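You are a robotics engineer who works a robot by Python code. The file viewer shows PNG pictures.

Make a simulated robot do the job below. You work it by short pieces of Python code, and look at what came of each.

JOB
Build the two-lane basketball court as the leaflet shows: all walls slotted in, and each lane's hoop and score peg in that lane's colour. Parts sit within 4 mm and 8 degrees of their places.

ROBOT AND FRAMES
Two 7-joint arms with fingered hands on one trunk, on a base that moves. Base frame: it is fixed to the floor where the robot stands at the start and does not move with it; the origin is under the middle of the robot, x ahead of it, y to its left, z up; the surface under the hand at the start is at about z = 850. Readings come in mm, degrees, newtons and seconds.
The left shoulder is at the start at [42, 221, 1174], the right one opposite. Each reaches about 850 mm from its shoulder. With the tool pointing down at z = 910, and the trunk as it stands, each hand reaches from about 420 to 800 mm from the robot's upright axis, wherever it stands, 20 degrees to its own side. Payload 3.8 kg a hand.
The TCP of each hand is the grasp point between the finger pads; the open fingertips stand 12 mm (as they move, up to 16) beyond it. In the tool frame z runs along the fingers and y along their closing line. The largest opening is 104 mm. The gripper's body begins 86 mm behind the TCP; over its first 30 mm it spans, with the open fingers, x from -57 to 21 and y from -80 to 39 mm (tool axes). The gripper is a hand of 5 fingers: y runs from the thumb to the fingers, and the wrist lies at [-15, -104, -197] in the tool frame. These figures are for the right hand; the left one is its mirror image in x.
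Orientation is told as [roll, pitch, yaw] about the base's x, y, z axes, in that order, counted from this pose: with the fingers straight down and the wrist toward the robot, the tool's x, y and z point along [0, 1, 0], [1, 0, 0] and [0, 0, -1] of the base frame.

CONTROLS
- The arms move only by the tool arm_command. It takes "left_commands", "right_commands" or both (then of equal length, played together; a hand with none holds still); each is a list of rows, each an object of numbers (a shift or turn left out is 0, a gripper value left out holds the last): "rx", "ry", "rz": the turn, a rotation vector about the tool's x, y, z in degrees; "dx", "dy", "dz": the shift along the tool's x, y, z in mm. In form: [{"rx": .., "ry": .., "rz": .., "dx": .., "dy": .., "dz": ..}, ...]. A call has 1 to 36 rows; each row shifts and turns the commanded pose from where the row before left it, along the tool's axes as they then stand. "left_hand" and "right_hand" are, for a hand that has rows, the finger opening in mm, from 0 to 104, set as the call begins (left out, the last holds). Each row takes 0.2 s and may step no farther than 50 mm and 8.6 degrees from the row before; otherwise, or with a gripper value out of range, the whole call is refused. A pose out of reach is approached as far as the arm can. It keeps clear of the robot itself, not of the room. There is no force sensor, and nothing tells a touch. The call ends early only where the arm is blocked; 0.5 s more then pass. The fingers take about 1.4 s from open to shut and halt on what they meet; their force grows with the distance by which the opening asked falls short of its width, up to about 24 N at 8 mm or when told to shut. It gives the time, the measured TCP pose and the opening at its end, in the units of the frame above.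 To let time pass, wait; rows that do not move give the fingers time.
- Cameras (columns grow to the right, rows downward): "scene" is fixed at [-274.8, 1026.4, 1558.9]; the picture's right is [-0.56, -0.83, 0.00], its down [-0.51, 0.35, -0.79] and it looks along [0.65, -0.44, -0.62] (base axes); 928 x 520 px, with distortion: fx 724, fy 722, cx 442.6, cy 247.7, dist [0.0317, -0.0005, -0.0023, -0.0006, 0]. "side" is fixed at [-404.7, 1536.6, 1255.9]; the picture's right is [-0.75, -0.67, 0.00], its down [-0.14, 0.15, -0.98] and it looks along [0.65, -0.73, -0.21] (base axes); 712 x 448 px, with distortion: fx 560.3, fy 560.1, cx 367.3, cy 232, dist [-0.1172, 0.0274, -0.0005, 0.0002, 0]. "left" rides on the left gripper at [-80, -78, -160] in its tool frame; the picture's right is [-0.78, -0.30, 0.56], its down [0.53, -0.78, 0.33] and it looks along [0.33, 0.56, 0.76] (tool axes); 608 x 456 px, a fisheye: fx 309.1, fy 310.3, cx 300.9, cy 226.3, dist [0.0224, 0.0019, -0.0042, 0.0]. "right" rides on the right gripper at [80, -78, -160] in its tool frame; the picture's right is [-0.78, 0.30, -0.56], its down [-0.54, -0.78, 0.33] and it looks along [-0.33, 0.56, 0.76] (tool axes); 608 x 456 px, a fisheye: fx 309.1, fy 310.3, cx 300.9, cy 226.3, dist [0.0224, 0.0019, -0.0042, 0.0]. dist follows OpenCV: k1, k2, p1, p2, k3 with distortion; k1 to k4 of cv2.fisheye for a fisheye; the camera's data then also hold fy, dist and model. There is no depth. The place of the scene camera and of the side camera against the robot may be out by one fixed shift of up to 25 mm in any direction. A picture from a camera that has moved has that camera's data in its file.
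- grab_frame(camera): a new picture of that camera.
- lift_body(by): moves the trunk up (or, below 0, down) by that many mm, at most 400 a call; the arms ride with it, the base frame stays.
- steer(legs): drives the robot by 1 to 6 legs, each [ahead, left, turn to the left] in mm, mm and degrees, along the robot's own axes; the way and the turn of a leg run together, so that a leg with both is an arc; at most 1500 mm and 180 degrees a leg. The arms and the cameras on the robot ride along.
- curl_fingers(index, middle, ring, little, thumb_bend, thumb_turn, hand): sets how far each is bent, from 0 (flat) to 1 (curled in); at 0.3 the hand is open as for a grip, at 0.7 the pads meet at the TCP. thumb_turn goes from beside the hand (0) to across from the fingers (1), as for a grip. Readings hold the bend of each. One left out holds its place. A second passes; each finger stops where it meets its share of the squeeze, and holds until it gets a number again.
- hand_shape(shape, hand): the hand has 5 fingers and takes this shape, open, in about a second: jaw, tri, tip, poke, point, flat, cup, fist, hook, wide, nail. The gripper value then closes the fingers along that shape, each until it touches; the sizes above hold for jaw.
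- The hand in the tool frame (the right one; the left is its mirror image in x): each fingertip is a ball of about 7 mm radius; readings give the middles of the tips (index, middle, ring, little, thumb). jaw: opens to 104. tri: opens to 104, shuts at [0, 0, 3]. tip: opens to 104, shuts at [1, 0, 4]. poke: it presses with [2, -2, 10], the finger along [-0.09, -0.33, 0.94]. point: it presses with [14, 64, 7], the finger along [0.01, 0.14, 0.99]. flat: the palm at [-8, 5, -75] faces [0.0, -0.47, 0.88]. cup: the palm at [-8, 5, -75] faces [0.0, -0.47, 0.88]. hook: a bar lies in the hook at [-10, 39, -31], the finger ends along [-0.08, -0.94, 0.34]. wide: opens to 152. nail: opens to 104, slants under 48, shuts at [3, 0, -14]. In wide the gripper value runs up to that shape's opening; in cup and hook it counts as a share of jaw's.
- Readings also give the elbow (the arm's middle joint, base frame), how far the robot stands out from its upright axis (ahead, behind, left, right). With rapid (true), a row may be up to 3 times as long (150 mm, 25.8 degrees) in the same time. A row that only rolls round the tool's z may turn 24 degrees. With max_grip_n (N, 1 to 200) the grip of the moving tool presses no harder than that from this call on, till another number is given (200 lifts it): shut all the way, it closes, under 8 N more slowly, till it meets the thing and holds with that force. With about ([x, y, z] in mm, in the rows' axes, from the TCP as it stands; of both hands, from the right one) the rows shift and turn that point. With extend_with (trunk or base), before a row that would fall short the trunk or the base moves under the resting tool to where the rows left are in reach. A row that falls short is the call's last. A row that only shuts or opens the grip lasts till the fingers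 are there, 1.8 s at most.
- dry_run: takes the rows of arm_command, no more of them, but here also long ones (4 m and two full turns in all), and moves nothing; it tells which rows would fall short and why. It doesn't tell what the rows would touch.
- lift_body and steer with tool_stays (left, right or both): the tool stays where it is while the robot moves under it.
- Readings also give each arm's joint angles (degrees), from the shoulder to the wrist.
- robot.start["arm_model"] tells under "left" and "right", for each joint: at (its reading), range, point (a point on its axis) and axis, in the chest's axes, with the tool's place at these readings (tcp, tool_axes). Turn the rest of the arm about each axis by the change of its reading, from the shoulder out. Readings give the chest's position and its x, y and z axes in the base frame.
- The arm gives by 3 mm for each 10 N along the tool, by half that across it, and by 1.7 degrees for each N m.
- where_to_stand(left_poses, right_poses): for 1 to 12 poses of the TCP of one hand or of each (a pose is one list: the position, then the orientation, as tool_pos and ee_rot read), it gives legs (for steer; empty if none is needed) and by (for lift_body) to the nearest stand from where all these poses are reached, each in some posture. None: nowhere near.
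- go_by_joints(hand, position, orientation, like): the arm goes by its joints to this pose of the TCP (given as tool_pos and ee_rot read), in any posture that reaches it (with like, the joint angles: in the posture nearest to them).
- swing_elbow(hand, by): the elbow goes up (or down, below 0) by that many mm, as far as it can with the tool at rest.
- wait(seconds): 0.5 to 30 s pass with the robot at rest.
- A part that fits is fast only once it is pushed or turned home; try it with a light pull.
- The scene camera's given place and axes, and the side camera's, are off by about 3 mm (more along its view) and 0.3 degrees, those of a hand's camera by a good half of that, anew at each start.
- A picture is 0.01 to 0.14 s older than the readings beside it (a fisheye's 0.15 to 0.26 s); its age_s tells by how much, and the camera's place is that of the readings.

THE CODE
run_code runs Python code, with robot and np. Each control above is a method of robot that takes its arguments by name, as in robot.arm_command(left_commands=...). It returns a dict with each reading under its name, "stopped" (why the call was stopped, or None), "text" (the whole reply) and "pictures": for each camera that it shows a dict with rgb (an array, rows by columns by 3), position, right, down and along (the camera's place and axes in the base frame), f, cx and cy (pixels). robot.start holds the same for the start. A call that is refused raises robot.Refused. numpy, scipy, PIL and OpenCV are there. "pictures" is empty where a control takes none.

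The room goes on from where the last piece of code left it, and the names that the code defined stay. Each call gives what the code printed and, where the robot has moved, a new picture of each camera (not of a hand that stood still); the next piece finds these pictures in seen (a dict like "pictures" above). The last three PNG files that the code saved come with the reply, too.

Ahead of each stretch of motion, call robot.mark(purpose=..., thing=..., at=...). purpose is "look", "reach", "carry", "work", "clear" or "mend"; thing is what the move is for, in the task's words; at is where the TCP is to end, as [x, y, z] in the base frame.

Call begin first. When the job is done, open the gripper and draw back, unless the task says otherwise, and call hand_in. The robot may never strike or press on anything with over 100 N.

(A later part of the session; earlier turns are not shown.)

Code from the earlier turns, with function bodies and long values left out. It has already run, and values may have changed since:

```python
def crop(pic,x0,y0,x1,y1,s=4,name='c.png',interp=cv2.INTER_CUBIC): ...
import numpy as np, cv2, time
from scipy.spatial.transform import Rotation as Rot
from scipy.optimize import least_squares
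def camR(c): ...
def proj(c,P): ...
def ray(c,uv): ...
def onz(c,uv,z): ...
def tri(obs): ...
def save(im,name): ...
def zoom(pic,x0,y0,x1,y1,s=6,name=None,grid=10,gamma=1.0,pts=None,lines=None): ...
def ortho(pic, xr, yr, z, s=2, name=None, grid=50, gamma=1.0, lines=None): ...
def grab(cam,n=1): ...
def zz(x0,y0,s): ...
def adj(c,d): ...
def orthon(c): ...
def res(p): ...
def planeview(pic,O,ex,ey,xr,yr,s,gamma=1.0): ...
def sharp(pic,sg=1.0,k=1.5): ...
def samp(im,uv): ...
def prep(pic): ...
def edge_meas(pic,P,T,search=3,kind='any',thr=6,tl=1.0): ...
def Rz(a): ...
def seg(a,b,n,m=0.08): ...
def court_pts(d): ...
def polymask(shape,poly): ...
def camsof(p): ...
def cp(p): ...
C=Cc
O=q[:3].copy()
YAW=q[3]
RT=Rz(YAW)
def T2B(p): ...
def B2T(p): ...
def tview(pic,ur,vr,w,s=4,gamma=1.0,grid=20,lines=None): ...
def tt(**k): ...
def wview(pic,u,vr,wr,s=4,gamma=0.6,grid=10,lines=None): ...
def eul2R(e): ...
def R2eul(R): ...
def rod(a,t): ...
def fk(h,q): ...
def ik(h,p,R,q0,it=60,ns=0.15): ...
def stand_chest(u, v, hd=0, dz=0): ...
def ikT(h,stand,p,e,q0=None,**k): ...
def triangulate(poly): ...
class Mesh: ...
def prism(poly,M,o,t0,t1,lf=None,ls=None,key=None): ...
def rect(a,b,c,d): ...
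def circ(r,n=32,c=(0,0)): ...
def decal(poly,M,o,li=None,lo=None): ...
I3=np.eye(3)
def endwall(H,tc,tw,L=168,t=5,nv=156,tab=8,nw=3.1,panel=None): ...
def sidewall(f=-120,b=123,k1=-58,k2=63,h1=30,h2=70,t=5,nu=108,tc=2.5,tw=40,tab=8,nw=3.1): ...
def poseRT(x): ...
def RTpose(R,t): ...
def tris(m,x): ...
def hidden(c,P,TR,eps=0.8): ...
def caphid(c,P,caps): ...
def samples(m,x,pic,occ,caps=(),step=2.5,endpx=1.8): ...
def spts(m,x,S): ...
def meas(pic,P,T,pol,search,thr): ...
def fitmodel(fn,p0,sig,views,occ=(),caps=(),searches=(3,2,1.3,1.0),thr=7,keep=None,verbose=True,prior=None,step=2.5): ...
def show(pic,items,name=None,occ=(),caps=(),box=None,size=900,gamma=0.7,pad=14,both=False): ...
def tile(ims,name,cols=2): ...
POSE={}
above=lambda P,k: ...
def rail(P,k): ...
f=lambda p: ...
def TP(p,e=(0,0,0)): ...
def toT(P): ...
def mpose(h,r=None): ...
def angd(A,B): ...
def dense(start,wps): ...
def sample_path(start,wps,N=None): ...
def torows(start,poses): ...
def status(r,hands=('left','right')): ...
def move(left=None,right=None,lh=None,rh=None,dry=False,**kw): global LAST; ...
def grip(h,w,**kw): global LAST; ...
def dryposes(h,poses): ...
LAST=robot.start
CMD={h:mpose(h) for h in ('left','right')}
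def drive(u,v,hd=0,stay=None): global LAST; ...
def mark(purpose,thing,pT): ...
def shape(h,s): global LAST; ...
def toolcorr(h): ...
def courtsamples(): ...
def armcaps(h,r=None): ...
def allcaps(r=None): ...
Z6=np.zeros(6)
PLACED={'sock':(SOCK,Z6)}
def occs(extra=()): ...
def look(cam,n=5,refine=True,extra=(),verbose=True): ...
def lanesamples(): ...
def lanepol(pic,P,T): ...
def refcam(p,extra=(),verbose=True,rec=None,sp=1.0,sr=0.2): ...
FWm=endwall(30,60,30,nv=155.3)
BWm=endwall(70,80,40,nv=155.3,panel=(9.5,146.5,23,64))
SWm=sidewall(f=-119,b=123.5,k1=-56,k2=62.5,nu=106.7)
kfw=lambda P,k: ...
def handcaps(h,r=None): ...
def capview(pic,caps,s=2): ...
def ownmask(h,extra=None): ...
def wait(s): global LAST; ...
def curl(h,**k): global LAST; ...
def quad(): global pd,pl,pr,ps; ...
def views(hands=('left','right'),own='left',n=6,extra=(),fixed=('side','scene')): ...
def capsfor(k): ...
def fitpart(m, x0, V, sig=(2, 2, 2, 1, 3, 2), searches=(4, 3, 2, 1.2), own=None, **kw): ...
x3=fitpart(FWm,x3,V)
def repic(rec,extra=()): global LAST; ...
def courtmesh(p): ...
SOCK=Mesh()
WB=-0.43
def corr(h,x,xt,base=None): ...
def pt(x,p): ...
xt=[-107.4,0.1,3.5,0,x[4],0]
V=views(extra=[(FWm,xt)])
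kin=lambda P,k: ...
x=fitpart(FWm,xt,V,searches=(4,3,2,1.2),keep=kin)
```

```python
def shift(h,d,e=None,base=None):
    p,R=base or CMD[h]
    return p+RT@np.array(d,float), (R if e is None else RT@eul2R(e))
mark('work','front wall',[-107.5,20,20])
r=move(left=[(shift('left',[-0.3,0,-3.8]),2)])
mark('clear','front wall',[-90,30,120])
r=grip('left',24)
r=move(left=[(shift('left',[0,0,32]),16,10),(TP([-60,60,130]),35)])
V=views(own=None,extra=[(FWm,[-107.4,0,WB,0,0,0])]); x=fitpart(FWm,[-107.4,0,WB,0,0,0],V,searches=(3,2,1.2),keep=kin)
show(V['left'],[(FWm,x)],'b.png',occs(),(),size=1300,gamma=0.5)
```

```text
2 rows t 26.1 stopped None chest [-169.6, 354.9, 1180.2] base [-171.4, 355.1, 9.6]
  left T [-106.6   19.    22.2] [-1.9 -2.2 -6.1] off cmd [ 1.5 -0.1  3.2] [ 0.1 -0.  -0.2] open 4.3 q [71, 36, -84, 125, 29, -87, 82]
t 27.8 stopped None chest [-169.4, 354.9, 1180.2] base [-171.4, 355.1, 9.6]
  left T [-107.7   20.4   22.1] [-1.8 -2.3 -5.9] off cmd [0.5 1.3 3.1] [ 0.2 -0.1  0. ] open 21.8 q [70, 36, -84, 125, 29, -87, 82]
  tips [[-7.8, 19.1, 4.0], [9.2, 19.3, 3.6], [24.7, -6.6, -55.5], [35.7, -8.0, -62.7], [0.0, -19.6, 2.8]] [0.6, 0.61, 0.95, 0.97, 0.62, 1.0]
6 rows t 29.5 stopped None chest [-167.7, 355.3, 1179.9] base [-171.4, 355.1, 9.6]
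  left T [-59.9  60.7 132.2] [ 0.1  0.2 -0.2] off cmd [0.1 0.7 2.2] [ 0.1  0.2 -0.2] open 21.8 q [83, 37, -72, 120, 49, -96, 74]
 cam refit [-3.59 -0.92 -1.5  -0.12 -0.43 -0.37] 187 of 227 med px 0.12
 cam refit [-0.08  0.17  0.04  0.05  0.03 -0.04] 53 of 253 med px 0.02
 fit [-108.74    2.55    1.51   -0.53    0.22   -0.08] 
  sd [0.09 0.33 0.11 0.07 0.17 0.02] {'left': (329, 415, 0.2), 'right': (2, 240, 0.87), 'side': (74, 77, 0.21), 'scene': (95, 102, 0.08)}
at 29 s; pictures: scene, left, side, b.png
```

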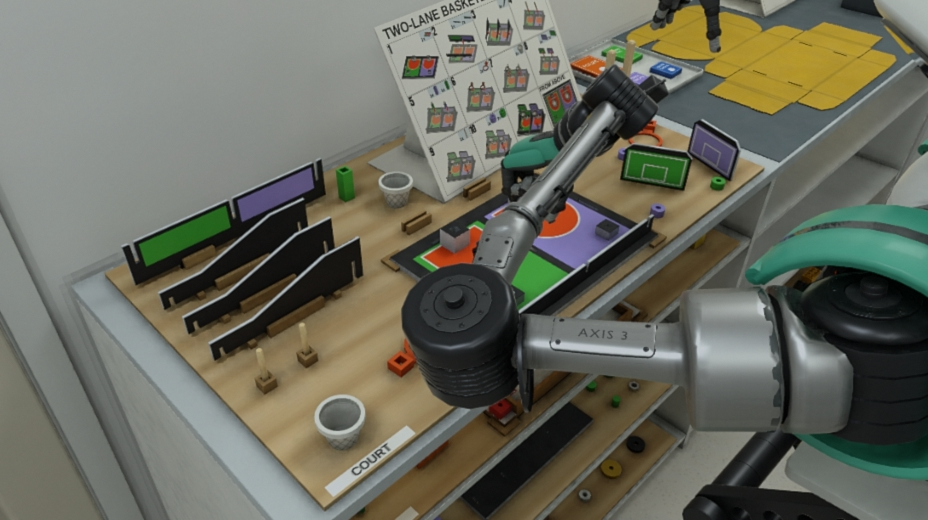

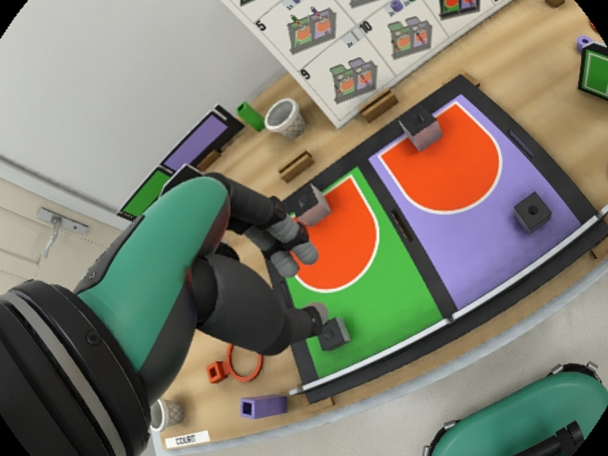

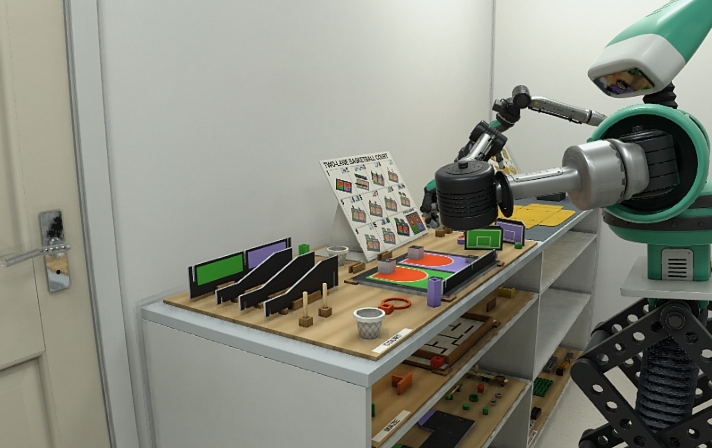

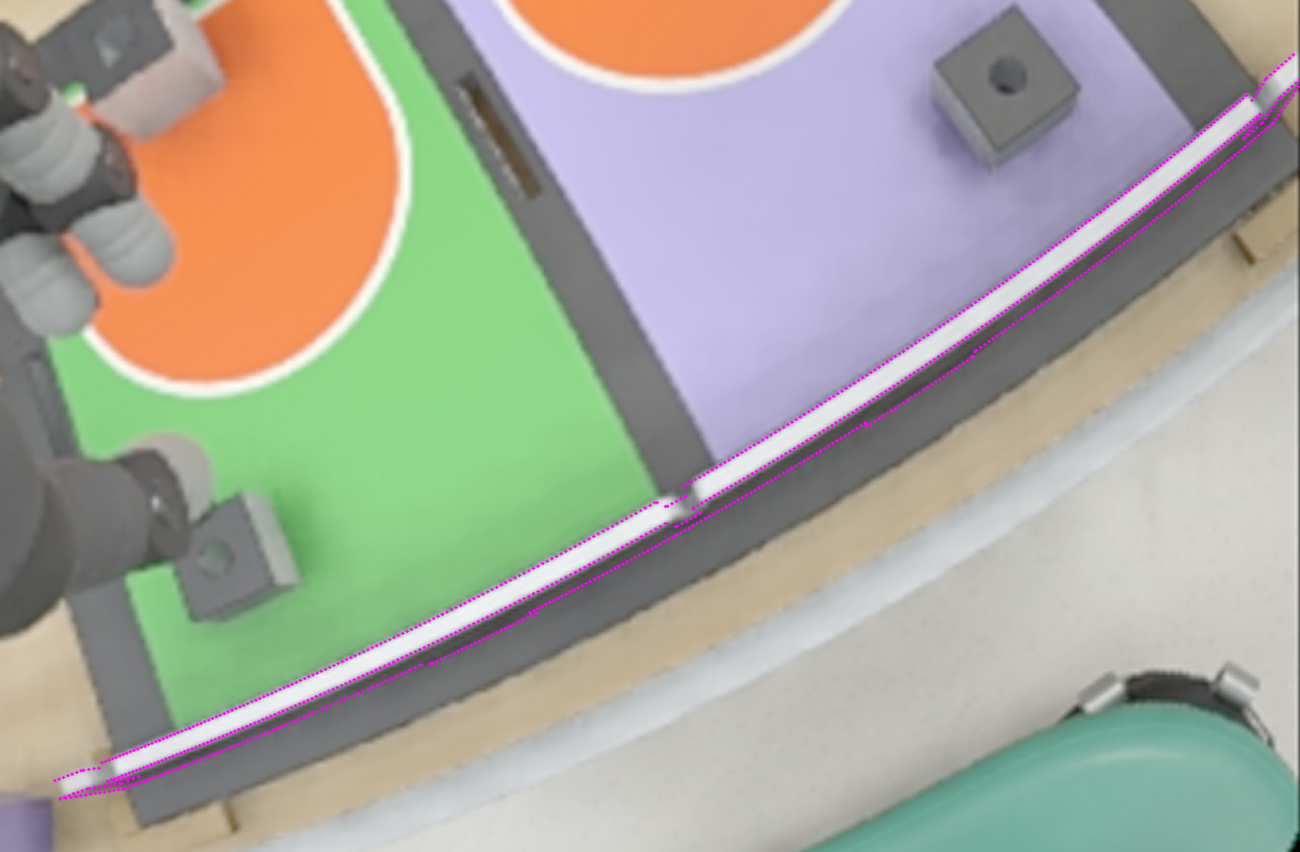

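```python
def courtcheck(V,extra=()):
    P0_,T0_=lanesamples(); D={}
    for k,p in V.items():
        c=B2T(p['position']); v=~hidden(c,P0_,np.concatenate(occs(extra)))&~caphid(c,P0_,capsfor(k)+(handcaps(k) if k in('left','right') else []))
        if v.sum()<3: continue
        m,n,ok,st=meas(p,P0_[v],T0_[v],lanepol(p,P0_[v],T0_[v]),2,14); D[k]=(P0_[v][ok],m[ok],n[ok])
    def rs(d): return np.concatenate([((proj(V[k],T2B(P@Rz(d[2]).T+[d[0],d[1],0]))-m)*n).sum(1) for k,(P,m,n) in D.items()])
    s=least_squares(rs,np.zeros(3),loss='cauchy',f_scale=0.2); print(' court shift',np.round(s.x,2),{k:len(v[0]) for k,v in D.items()}); return s.x
FW0=[-107.4,0,WB,0,0,0]
courtcheck({k:V[k] for k in ('scene','side')},[(FWm,FW0)])
x=fitpart(FWm,FW0,{k:V[k] for k in ('scene','side')},searches=(2,1.2),keep=kin)
tile([show(V[k],[(FWm,FW0)],None,occs(),(),size=800,gamma=0.5) for k in ('scene','side')],'a.png')
for st in [(-412,70,0,0),(-412,40,0,0),(-412,100,0,0),(-418,70,0,-40)]:
    print(st,[(int(a[2]),int(a[1]),int(a[0][3])) for a in [ikT('left',st,p,[0,0,0],LAST['left_joint angles']) for p in ([334,306,62],[334,306,155],[108,0,150],[108,0,62])]])
print(robot.where_to_stand(left_poses=[list(map(float,np.r_[T2B(p),0,0,YAW])) for p in ([334,306,62],[334,306,155],[108,0,150],[108,0,62])])['text'])
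```

```text
court shift [ 0.04 -0.24  0.28] {'scene': 28, 'side': 146}
 fit [-107.53    0.57    0.03   -0.08    0.11    0.15] 
  sd [0.34 0.61 0.34 0.1  0.39 0.05] {'scene': (96, 101, 0.04), 'side': (75, 77, 0.15)}
(-412, 70, 0, 0) [(38, 0, 40), (38, 0, 40), (29, 0, 94), (31, 0, 93)]
(-412, 40, 0, 0) [(36, 0, 38), (36, 0, 38), (29, 0, 98), (31, 0, 98)]
(-412, 100, 0, 0) [(39, 0, 41), (38, 0, 40), (29, 0, 88), (31, 0, 88)]
(-418, 70, 0, -40) [(35, 0, 37), (29, 0, 31), (28, 0, 91), (30, 0, 93)]
legs: [[75.0, 75.0, 0.0], [0.0, 0.0, -60.0]]
by: 0.0
at 29 s; pictures: scene, side, a.png
```

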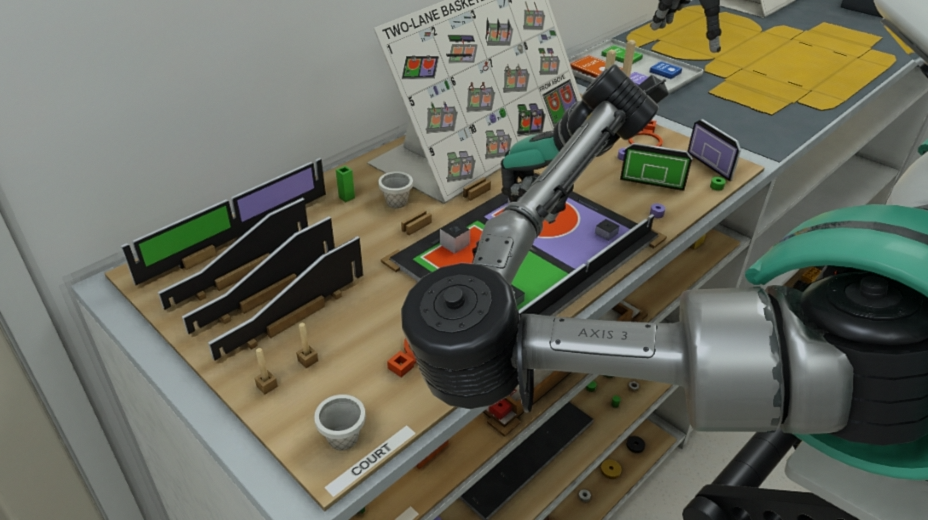

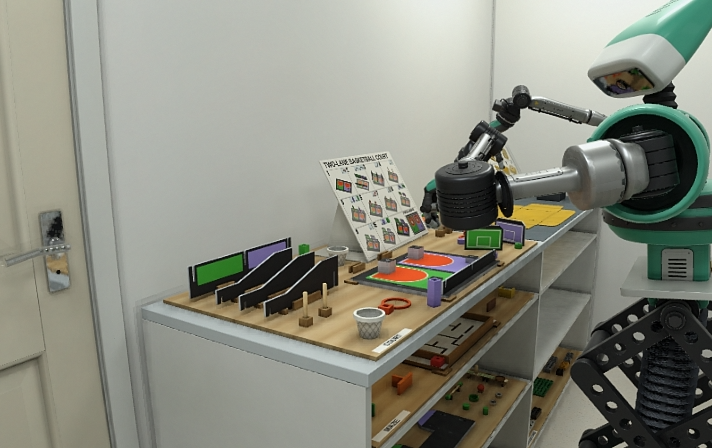

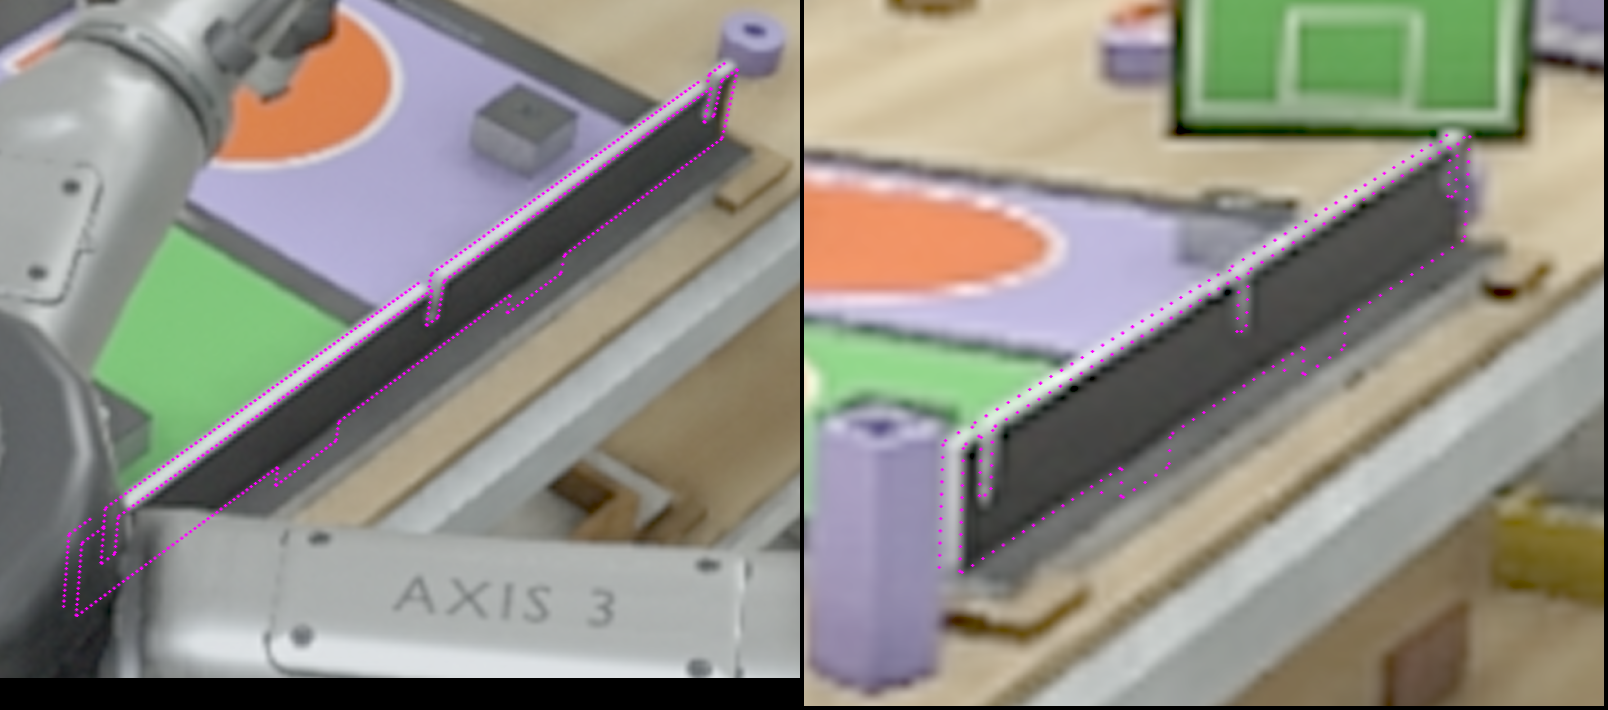

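```python
PLACED['fw']=(FWm,np.array(FW0))
print('mat corner',B2T(onz(C['scene'],np.array([106,272.]),860.5)),'table corner',B2T(onz(C['scene'],np.array([71,285.]),854)))
mark('reach','back wall',[333.5,306,62])
r=drive(-422,80,0,'right'); print('elbows',B2T(r['left_elbow']),B2T(r['right_elbow']))
dryposes('left',[TP([300,290,130]),TP([333.5,306,100]),TP([333.5,306,60]),TP([333.5,306,155]),TP([150,230,155]),TP([108,0,150]),TP([108,0,60])])
```

```text
mat corner [400.18 488.37  -9.07] table corner [415.34 535.48 -15.57]
leg [110.85  66.92] 0.28600075357616994
t 32.8 stopped None chest [-70.8, 441.3, 1178.9] base [-76.4, 439.4, 9.8]
  left T [ 51.1 131.5 131.1] [-0.   0.1  0.1] off cmd [0. 0. 0.] [0. 0. 0.] open 21.8 q [82, 37, -72, 120, 48, -96, 74]
  right T [   5.7 -365.9  230.9] [ 0.2  0.2 -9.9] off cmd [0. 0. 0.] [0. 0. 0.] open 103.7 q [115, 99, -85, 116, -99, 79, -153]
  stand T [-424.95   80.1 ] -0.08600075357616888 stands out [530.0, 369.0, 439.0, 574.0]
elbows [-132.72  454.59  253.43] [-395.08 -431.12  302.43]
every row is in reach
left fingertips at the last pose, as now bent (base frame): [[483.0, 447.0, 926.0], [480.0, 463.0, 926.0], [451.0, 475.0, 985.0], [448.0, 486.0, 992.0], [443.0, 448.0, 927.0]]
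at 33 s; pictures: scene, left, side
```

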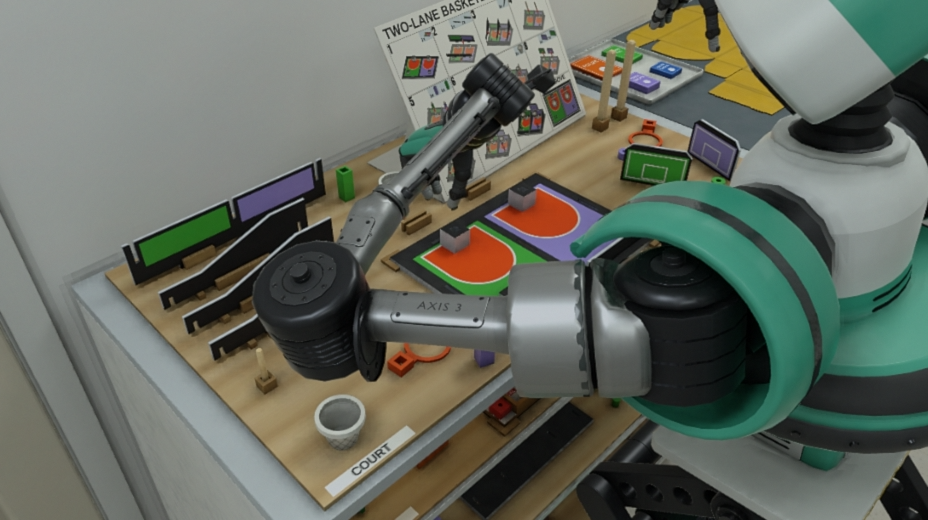

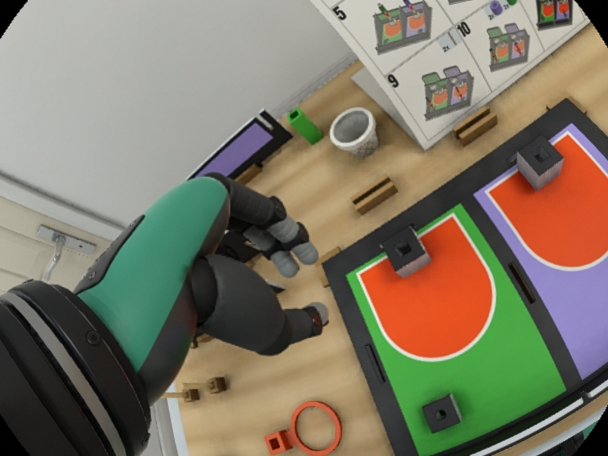

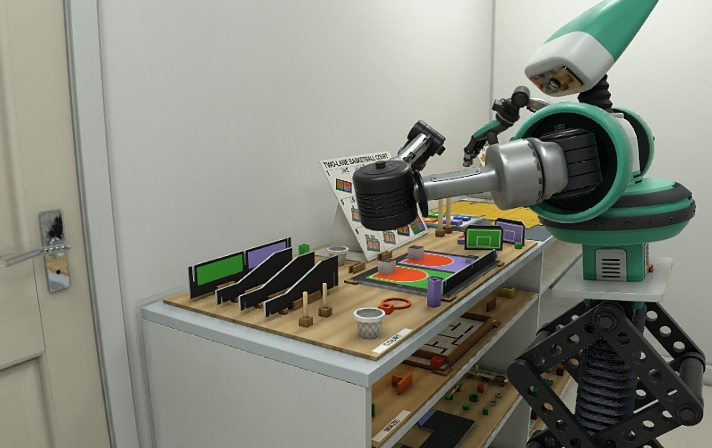

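```python
def move(left=None,right=None,lh=None,rh=None,dry=False,settle=0,**kw):
    global LAST
    W={h:w for h,w in (('left',left),('right',right)) if w}
    N=max(len(sample_path(CMD[h],w)) for h,w in W.items())
    PS={h:sample_path(CMD[h],w,N) for h,w in W.items()}
    for h in W: PS[h]+=[PS[h][-1]]*settle
    N+=settle
    rows={h:torows(CMD[h],PS[h]) for h in W}
    if dry:
        r=robot.dry_run(**{h+'_commands':rows[h][:36] for h in W}); print(N,'rows;',r['text']); return r
    for a in range(0,N,36):
        args={h+'_commands':rows[h][a:a+36] for h in W}
        if lh is not None and a==0: args['left_hand']=lh
        if rh is not None and a==0: args['right_hand']=rh
        r=robot.arm_command(**args,**kw); LAST=r
        for h in W: CMD[h]=PS[h][min(a+36,N)-1]
        if r['stopped']: print(r['text']); break
    print(N,'rows',end=' '); status(r,list(W)); print('  elbows',[np.round(B2T(r[h+'_elbow'])).tolist() for h in W]); return r
KEEP={}
KEEP['mid1']=look('left',8); KEEP['mid1']['caps']=handcaps('left')
mark('reach','back wall',[333.5,306,100])
r=move(left=[(TP([315,295,128]),42,40),(TP([333,305.5,100]),18)],lh=30,settle=1)
V=views(hands=('left',),own=None); KEEP['bwpre']=V['left']
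kbw=lambda P,k:(P[:,2]>10)|(((np.abs(P[:,1])>110)|(np.abs(P[:,1])<35))&(P[:,2]>-0.1))
for n in ('sw1','sw2','sw3'): PLACED[n]=(SWm,POSE[n])
x=fitpart(BWm,POSE['bw'],{'left':V['left']},sig=(2,2,1,.1,2,1),keep=kbw)
show(V['left'],[(BWm,POSE['bw'])]+[PLACED[n] for n in('sw1','sw2','sw3')],'a.png',occs(),handcaps('left'),box=(0,0,608,456),size=1600)
```

```text
cam refit [ 0.21 -0.83  0.25 -0.    0.03 -0.15] 196 of 258 med px 0.08
11 rows t 35.3 stopped None chest [-71.0, 441.0, 1179.0] base [-76.5, 439.4, 9.8]
  left T [331.7 303.9 101.1] [-0.1  0.1  0.1] off cmd [-1.3 -1.6  1.1] [-0.1  0.1  0.1] open 26.9 q [88, 20, -65, 37, 58, -60, 17]
  elbows [[-96.0, 374.0, 274.0]]
 fit [333.61 304.73  -0.09   0.14  -0.12   0.01] 
  sd [0.04 0.06 0.13 0.06 0.03 0.02] {'left': (550, 574, 0.16)}
at 35 s; pictures: scene, left, side, a.png
```

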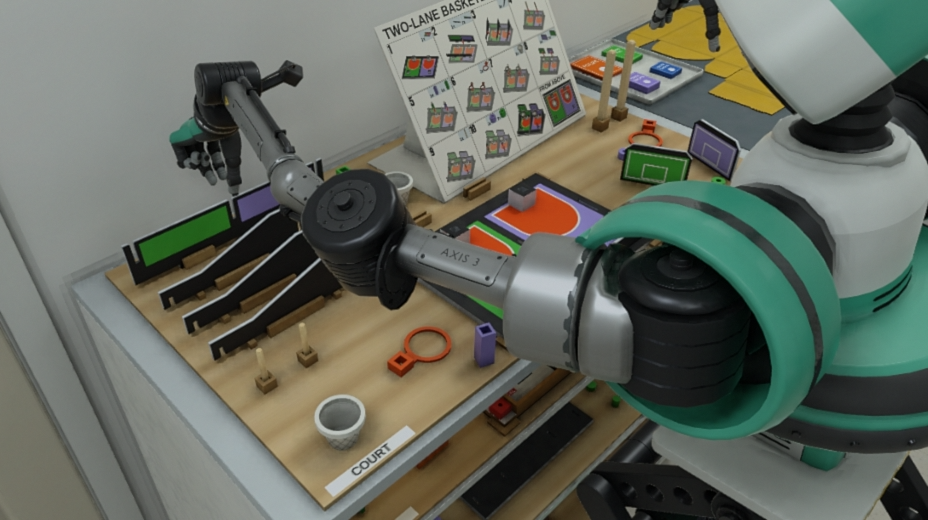

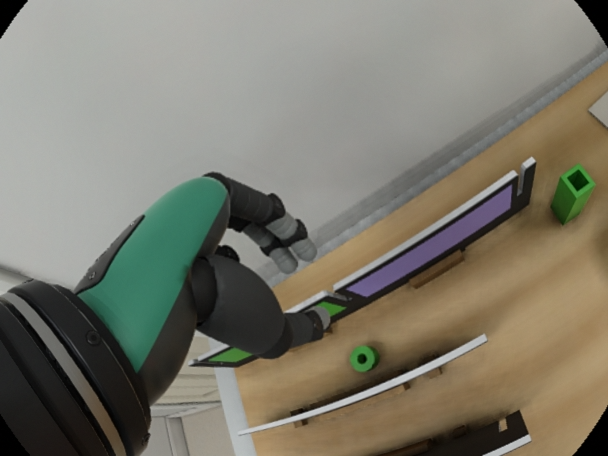

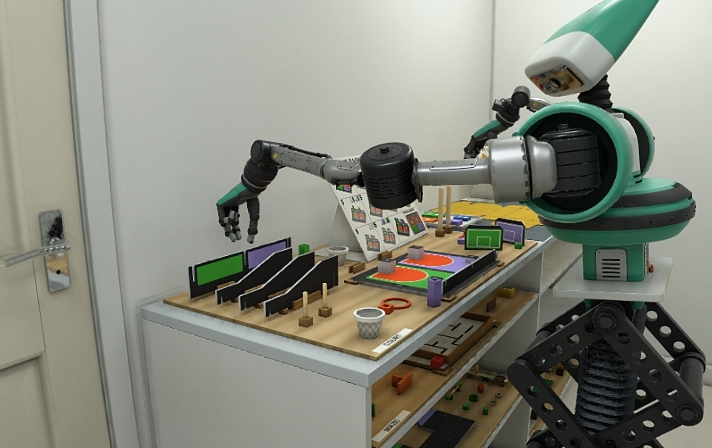

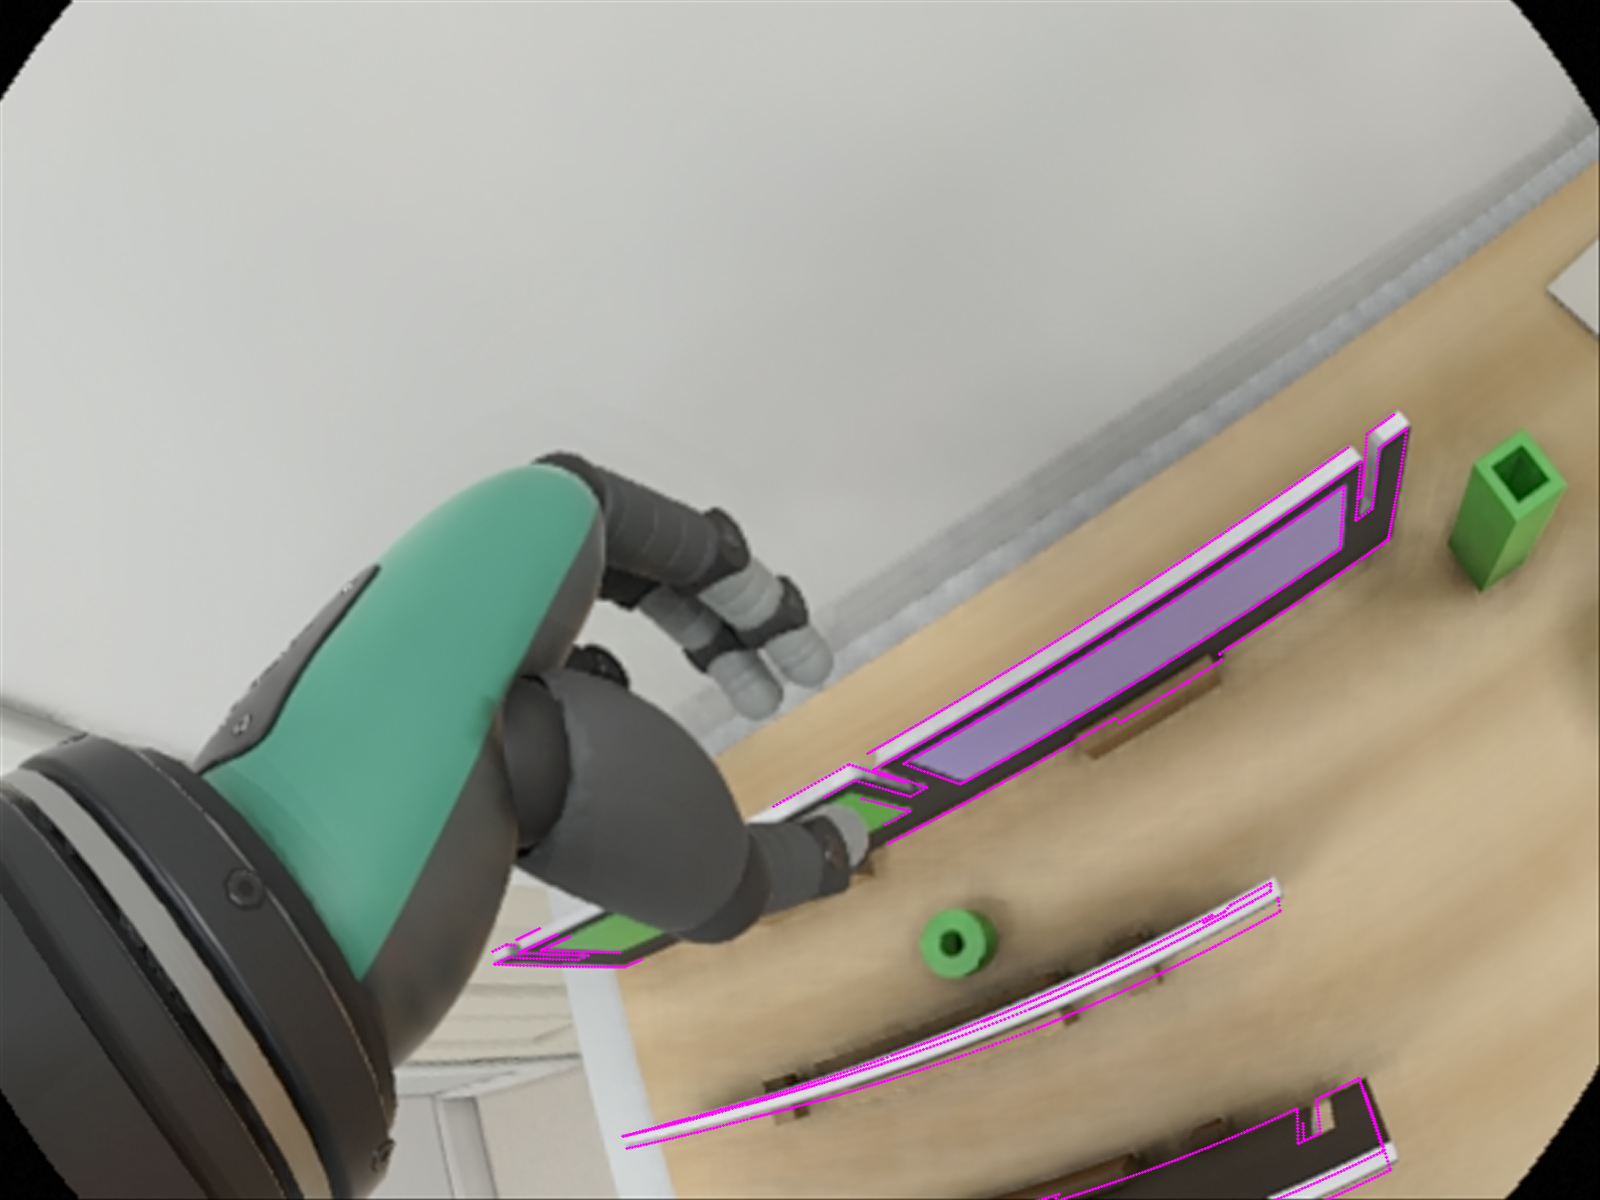

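```python
print('bead G2',B2T(onz(V['left'],np.array([362,358.5]),O[2]+4)))
mark('reach','back wall',[334,305,60])
r=move(left=[(TP([335.2,305.4,59]),14)])
r=curl('left',index=0.715,middle=0.705,thumb_bend=0.705)
V=views(hands=('left',),own='left')
x=fitpart(BWm,POSE['bw'],{'left':V['left']},sig=(2,2,1,.3,3,1),keep=kbw); xg=x.copy(); cg=CMD['left']
show(V['left'],[(BWm,x)],'a.png',occs(),handcaps('left'),box=(150,60,608,400),size=1500)
```

```text
bead G2 [287.93 326.12   4.  ]
4 rows t 36.6 stopped None chest [-70.9, 440.9, 1179.0] base [-76.5, 439.4, 9.8]
  left T [335.7 304.6  59.7] [-0.1  0.1  0.1] off cmd [ 0.5 -0.8  0.7] [-0.1  0.1  0.1] open 26.9 q [85, 18, -65, 33, 57, -56, 15]
  elbows [[-95.0, 365.0, 259.0]]
curl 37.8 0.0 [[-5.6, 3.7, 3.0], [9.7, 4.7, 3.1], [25.1, -7.0, -55.4], [36.8, -7.5, -62.5], [-0.2, -8.1, 3.2]] [0.71, 0.71, 0.95, 0.96, 0.69, 1.0]
 fit [333.26 304.54  -0.61   0.21  -0.97  -0.01] 
  sd [0.04 0.06 0.12 0.06 0.03 0.02] {'left': (611, 886, 0.15)}
at 38 s; pictures: scene, left, side, a.png
```

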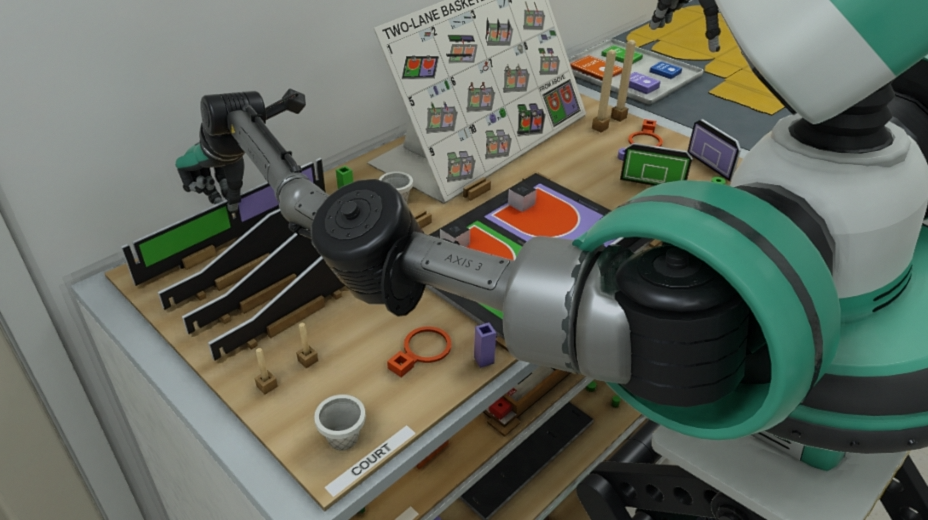

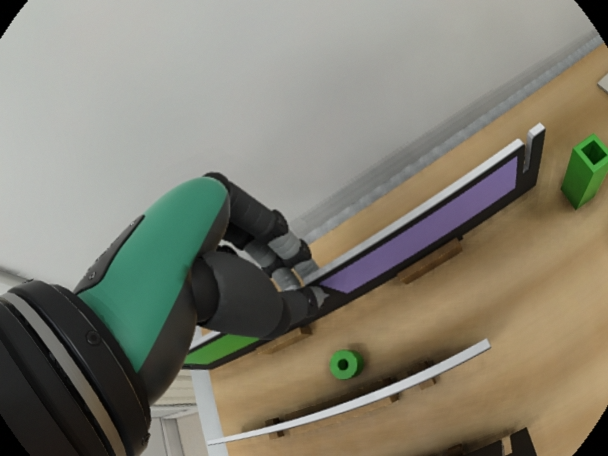

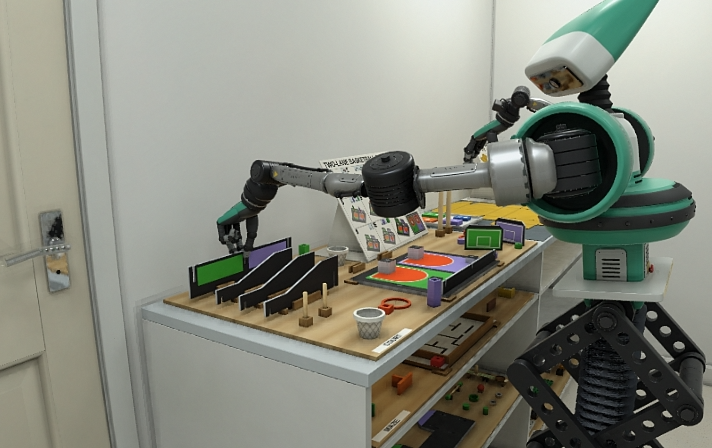

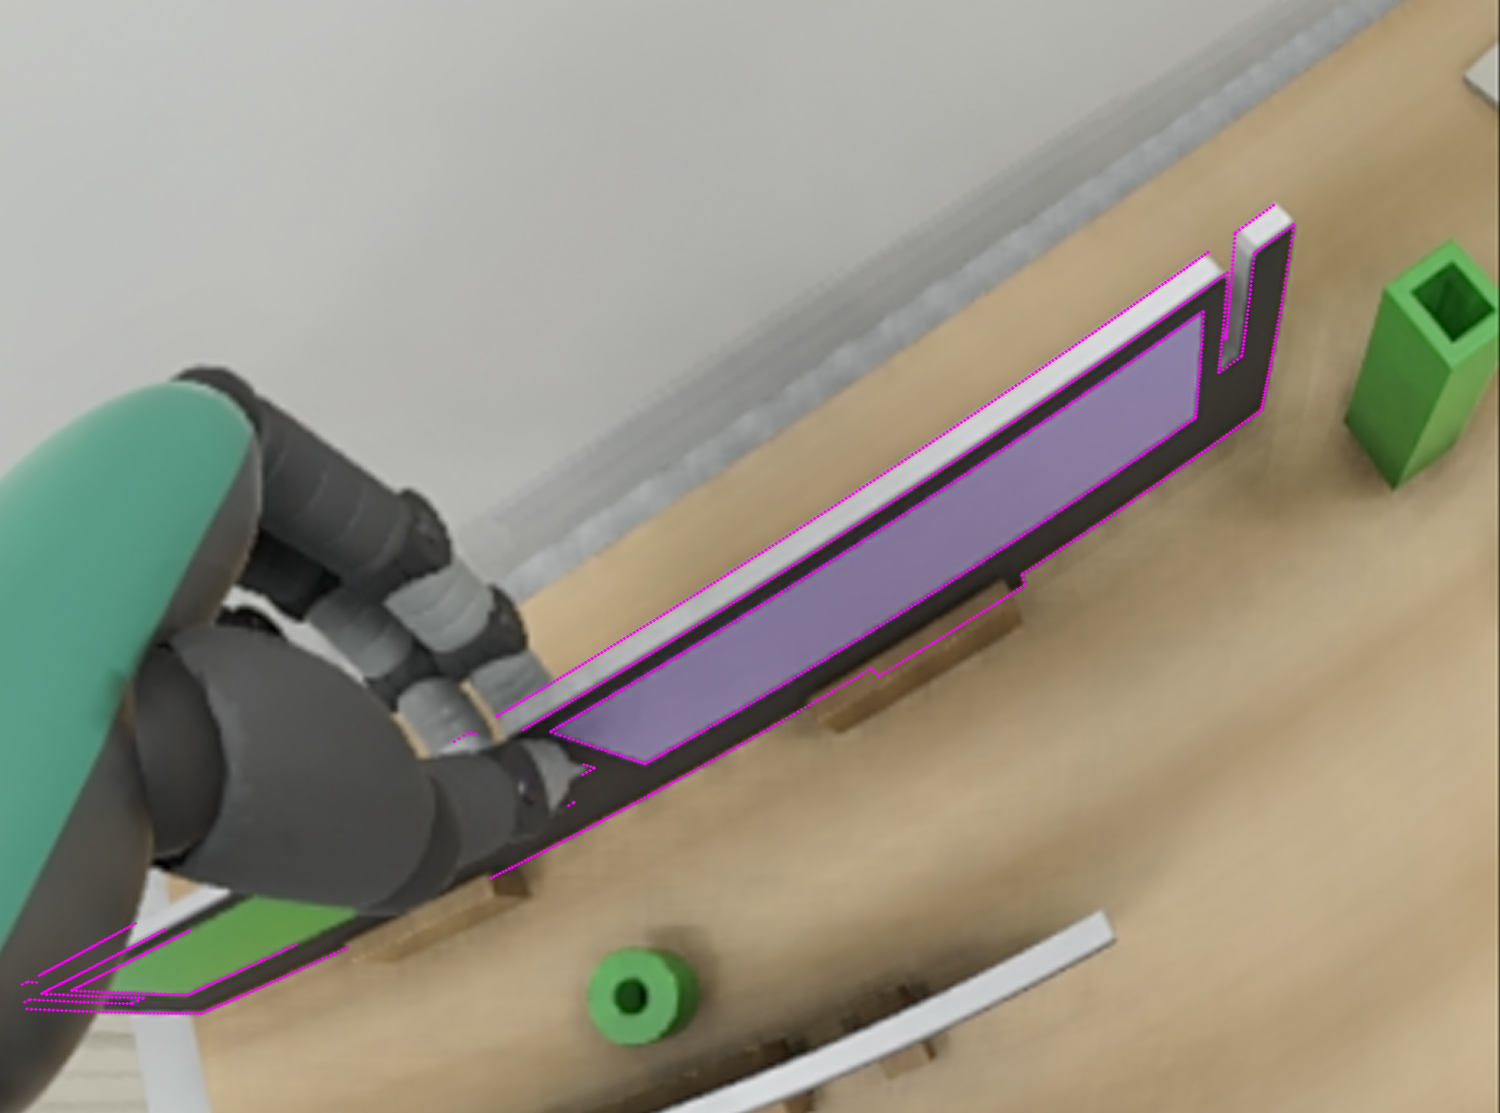

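```python
mark('carry','back wall',[108,0,75])
r=move(left=[(shift('left',[0,0,25]),12,8),(shift('left',[-8,0,98]),28)],settle=1)
print(r['left_fingertips'])
V=views(hands=('left',),own='left')
x0=xg+[-8,0,98,0,0,0]
x=fitpart(BWm,x0,{'left':V['left']},sig=(3,2,2,2,4,4),searches=(10,6,4,2,1.2))
x2=fitpart(BWm,x,{'side':V['side'],'scene':V['scene']},sig=(3,2,2,2,4,4))
tile([show(V[k],[(BWm,x)],None,occs(),(),size=s,gamma=0.6) for k,s in (('left',1000),('side',600),('scene',700))],'a.png')
```

```text
7 rows t 39.7 stopped None chest [-70.8, 441.1, 1178.5] base [-76.5, 439.4, 9.8]
  left T [326.9 306.  157.6] [-0.   0.1  0.1] off cmd [-0.3  0.6  0.6] [-0.   0.1  0.1] open 0.0 q [93, 21, -66, 40, 60, -66, 17]
  elbows [[-98.0, 382.0, 297.0]]
[[-6.4, 5.1, 3.5], [12.8, 6.2, 3.1], [25.1, -7.0, -55.4], [36.8, -7.5, -62.5], [1.1, -7.0, 4.9]]
 fit [325.26 308.23 102.66   2.2   -5.93   2.2 ] 
  sd [0.2  0.4  0.63 0.23 0.16 0.06] {'left': (142, 959, 0.54)}
 fit [314.15 300.95  96.13   2.39   7.91  -8.67] 
  sd [0.27 0.16 0.11 0.06 0.18 0.15] {'side': (175, 282, 0.14), 'scene': (187, 329, 0.09)}
at 40 s; pictures: scene, left, side, a.png
```

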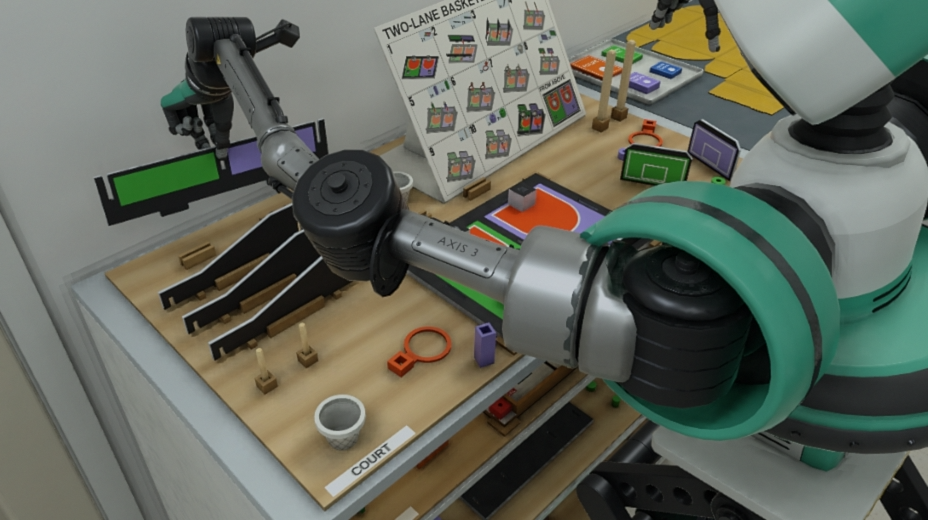

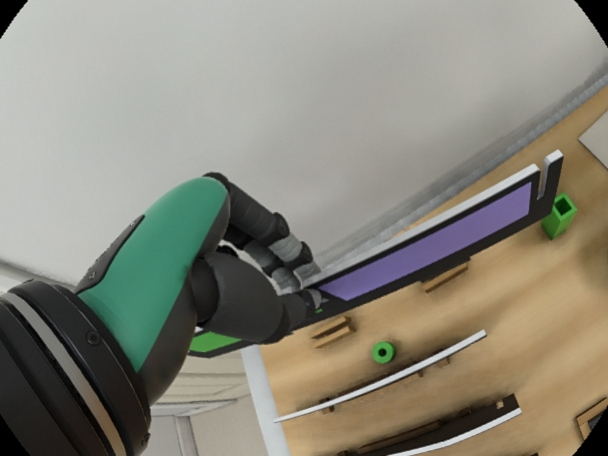

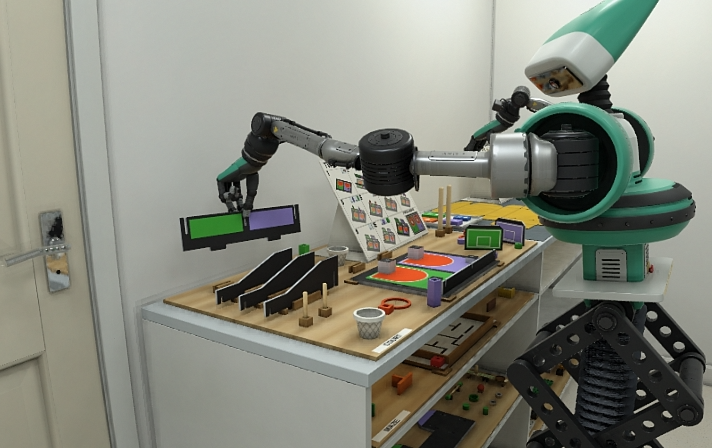

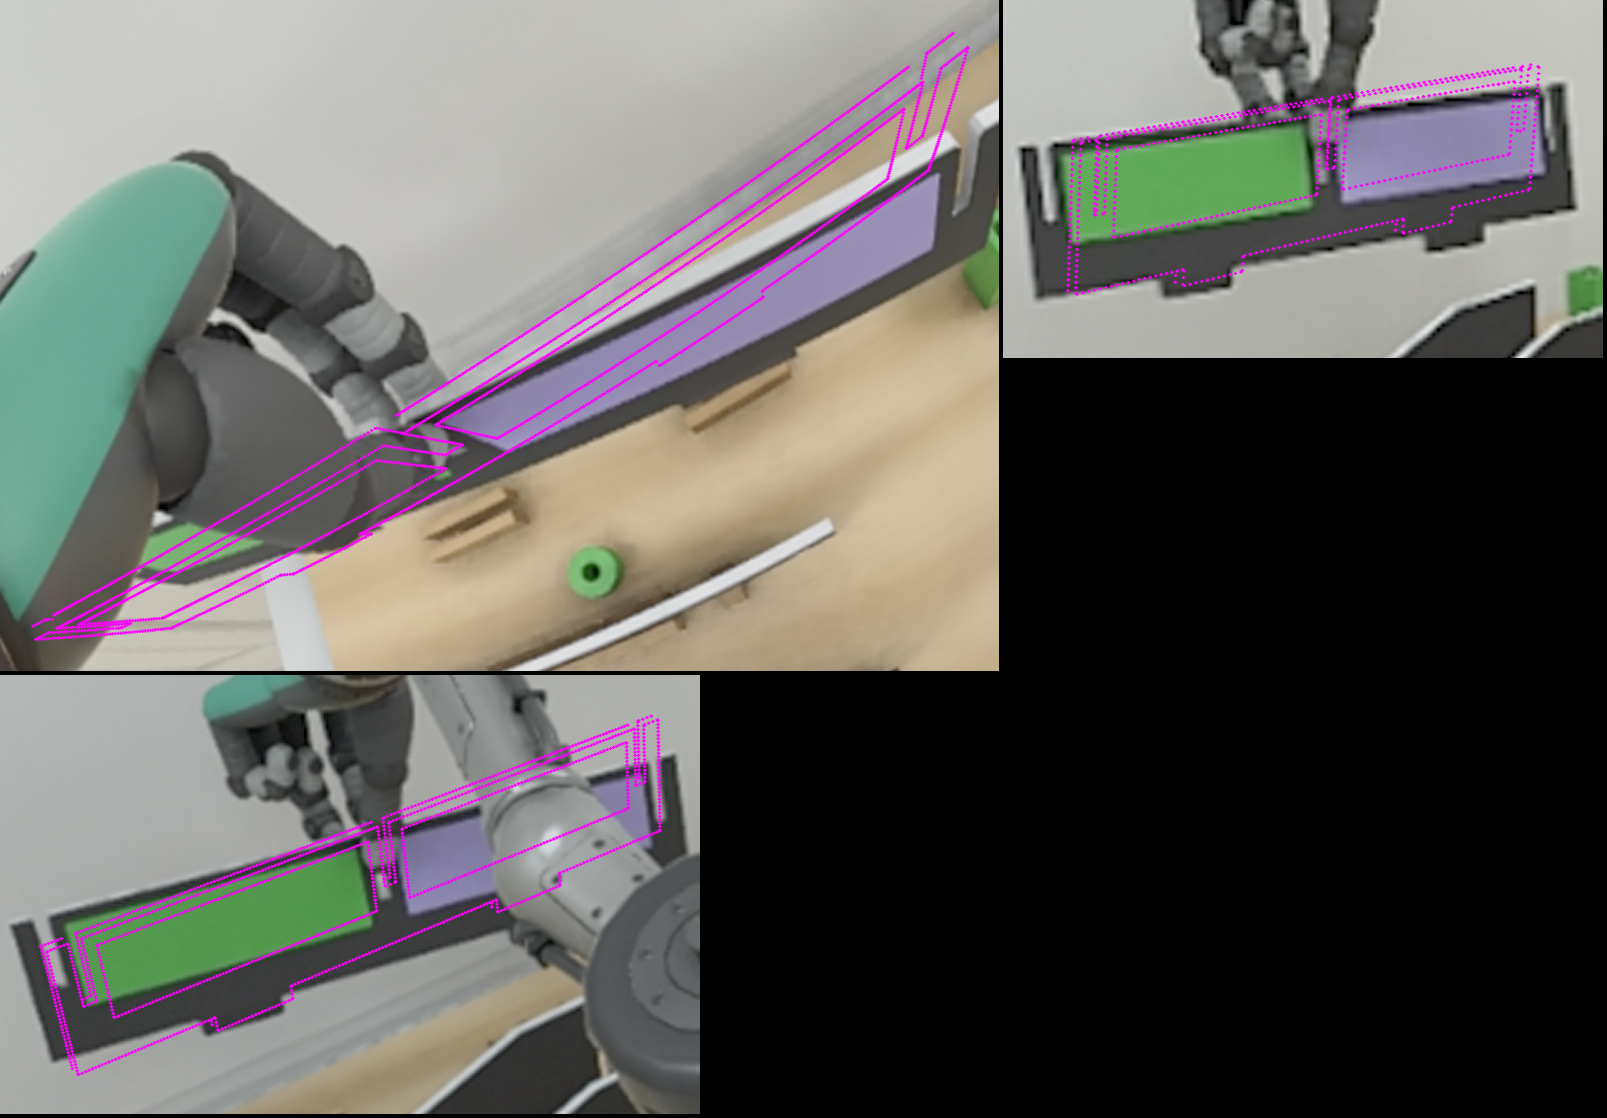

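```python
from scipy.ndimage import gaussian_filter
def about(x,g,d):
    """turn pose x about the table point g by d[3:] (roll, pitch, yaw) and shift it by d[:3]"""
    R,t=poseRT(np.array(x,float)); D=Rot.from_euler('xyz',d[3:],degrees=True).as_matrix(); return RTpose(D@R,D@(t-g)+g+d[:3])
def setcaps(V):
    for k,p in V.items(): p['caps']=capsfor(k)+([] if 'mask' in p or k not in('left','right') else handcaps(k))
def search(m,x0,V,g,rng,n=3000,keep=None,seed=0,top=3,blur=1.5):
    setcaps(V); rs=np.random.RandomState(seed); D={}
    for k,p in V.items():
        S=samples(m,x0,p,occs(),p['caps'],step=4)
        if keep is not None and len(S): S=S[keep(spts(m,Z6,S)[0],k)]
        if not len(S): continue
        im=np.sqrt(np.clip(p['rgb'],0,255)/255); G=[np.stack([gaussian_filter(im[...,c],b,order=o) for c in range(3)],-1) for b in (blur,) for o in((0,1),(1,0))]
        D[k]=(S,G)
    def score(x):
        tot=0
        for k,(S,G) in D.items():
            p=V[k]; P,T=spts(m,x,S); q=proj(p,T2B(P)); t=proj(p,T2B(P+T*.5))-q; t/=np.linalg.norm(t,axis=1)[:,None]+1e-9
            H,W=G[0].shape[:2]; i=np.clip(q[:,1].round().astype(int),0,H-1); j=np.clip(q[:,0].round().astype(int),0,W-1)
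            gn=-t[:,1:2]*G[0][i,j]+t[:,0:1]*G[1][i,j]; a=np.where(S[:,2]==0,np.abs(gn).mean(1),gn.mean(1)*S[:,2])
            if 'mask' in p: a=a*~p['mask'][i,j]
            tot+=np.clip(a,-0.01,0.035).sum()
        return tot
    rng=np.array(rng,float); Ds=rs.uniform(-1,1,(n,6))*rng; Ds[0]=0; sc=np.array([score(about(x0,g,d)) for d in Ds]); best=[]
    for i in np.argsort(-sc)[:top+3]:
        d,s=Ds[i],sc[i]
        for sg in (0.2,0.1,0.05):
            for _ in range(120):
                d2=d+rs.randn(6)*rng*sg*(rs.rand(6)<0.6); s2=score(about(x0,g,d2))
                if s2>s: d,s=d2,s2
        best.append((s,d))
    best.sort(key=lambda a:-a[0]); print(' search',[(round(s,1),np.round(d,1).tolist()) for s,d in best[:2]])
    return about(x0,g,best[0][1])
g=B2T(mpose('left')[0])-[0,0,3]
t=time.time(); xs=search(BWm,x0,{'left':V['left']},g,[3,3,5,4,14,12]); print(time.time()-t)
x=fitpart(BWm,xs,{'left':V['left']},sig=(3,2,2,2,4,4))
for k in ('side','scene'): x2=fitpart(BWm,x,{k:V[k]},sig=(1,1,1,2,4,4),searches=(5,4,2,1.2))
tile([show(V[k],[(BWm,x)],None,occs(),(),size=s,gamma=0.6) for k,s in (('left',1000),('side',600),('scene',700))],'a.png')
```

```text
search [(np.float64(13.2), [-0.2, 1.4, -6.2, -0.0, 5.3, -5.9]), (np.float64(13.1), [-0.8, 3.7, -4.3, -0.8, 4.7, -6.3])]
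3.0025229454040527
 fit [319.97 307.68  95.28   0.27   3.36  -6.17] 
  sd [0.04 0.06 0.13 0.07 0.03 0.03] {'left': (606, 956, 0.14)}
 fit [320.89 309.22  95.27   2.42   9.58  -7.99] 
  sd [0.68 0.68 0.19 0.04 0.58 0.09] {'side': (232, 279, 0.12)}
 fit [319.57 311.77  94.13   3.4    8.14  -7.09] 
  sd [0.6  0.35 0.44 0.16 0.22 0.29] {'scene': (278, 334, 0.08)}
at 40 s; pictures: a.png
```

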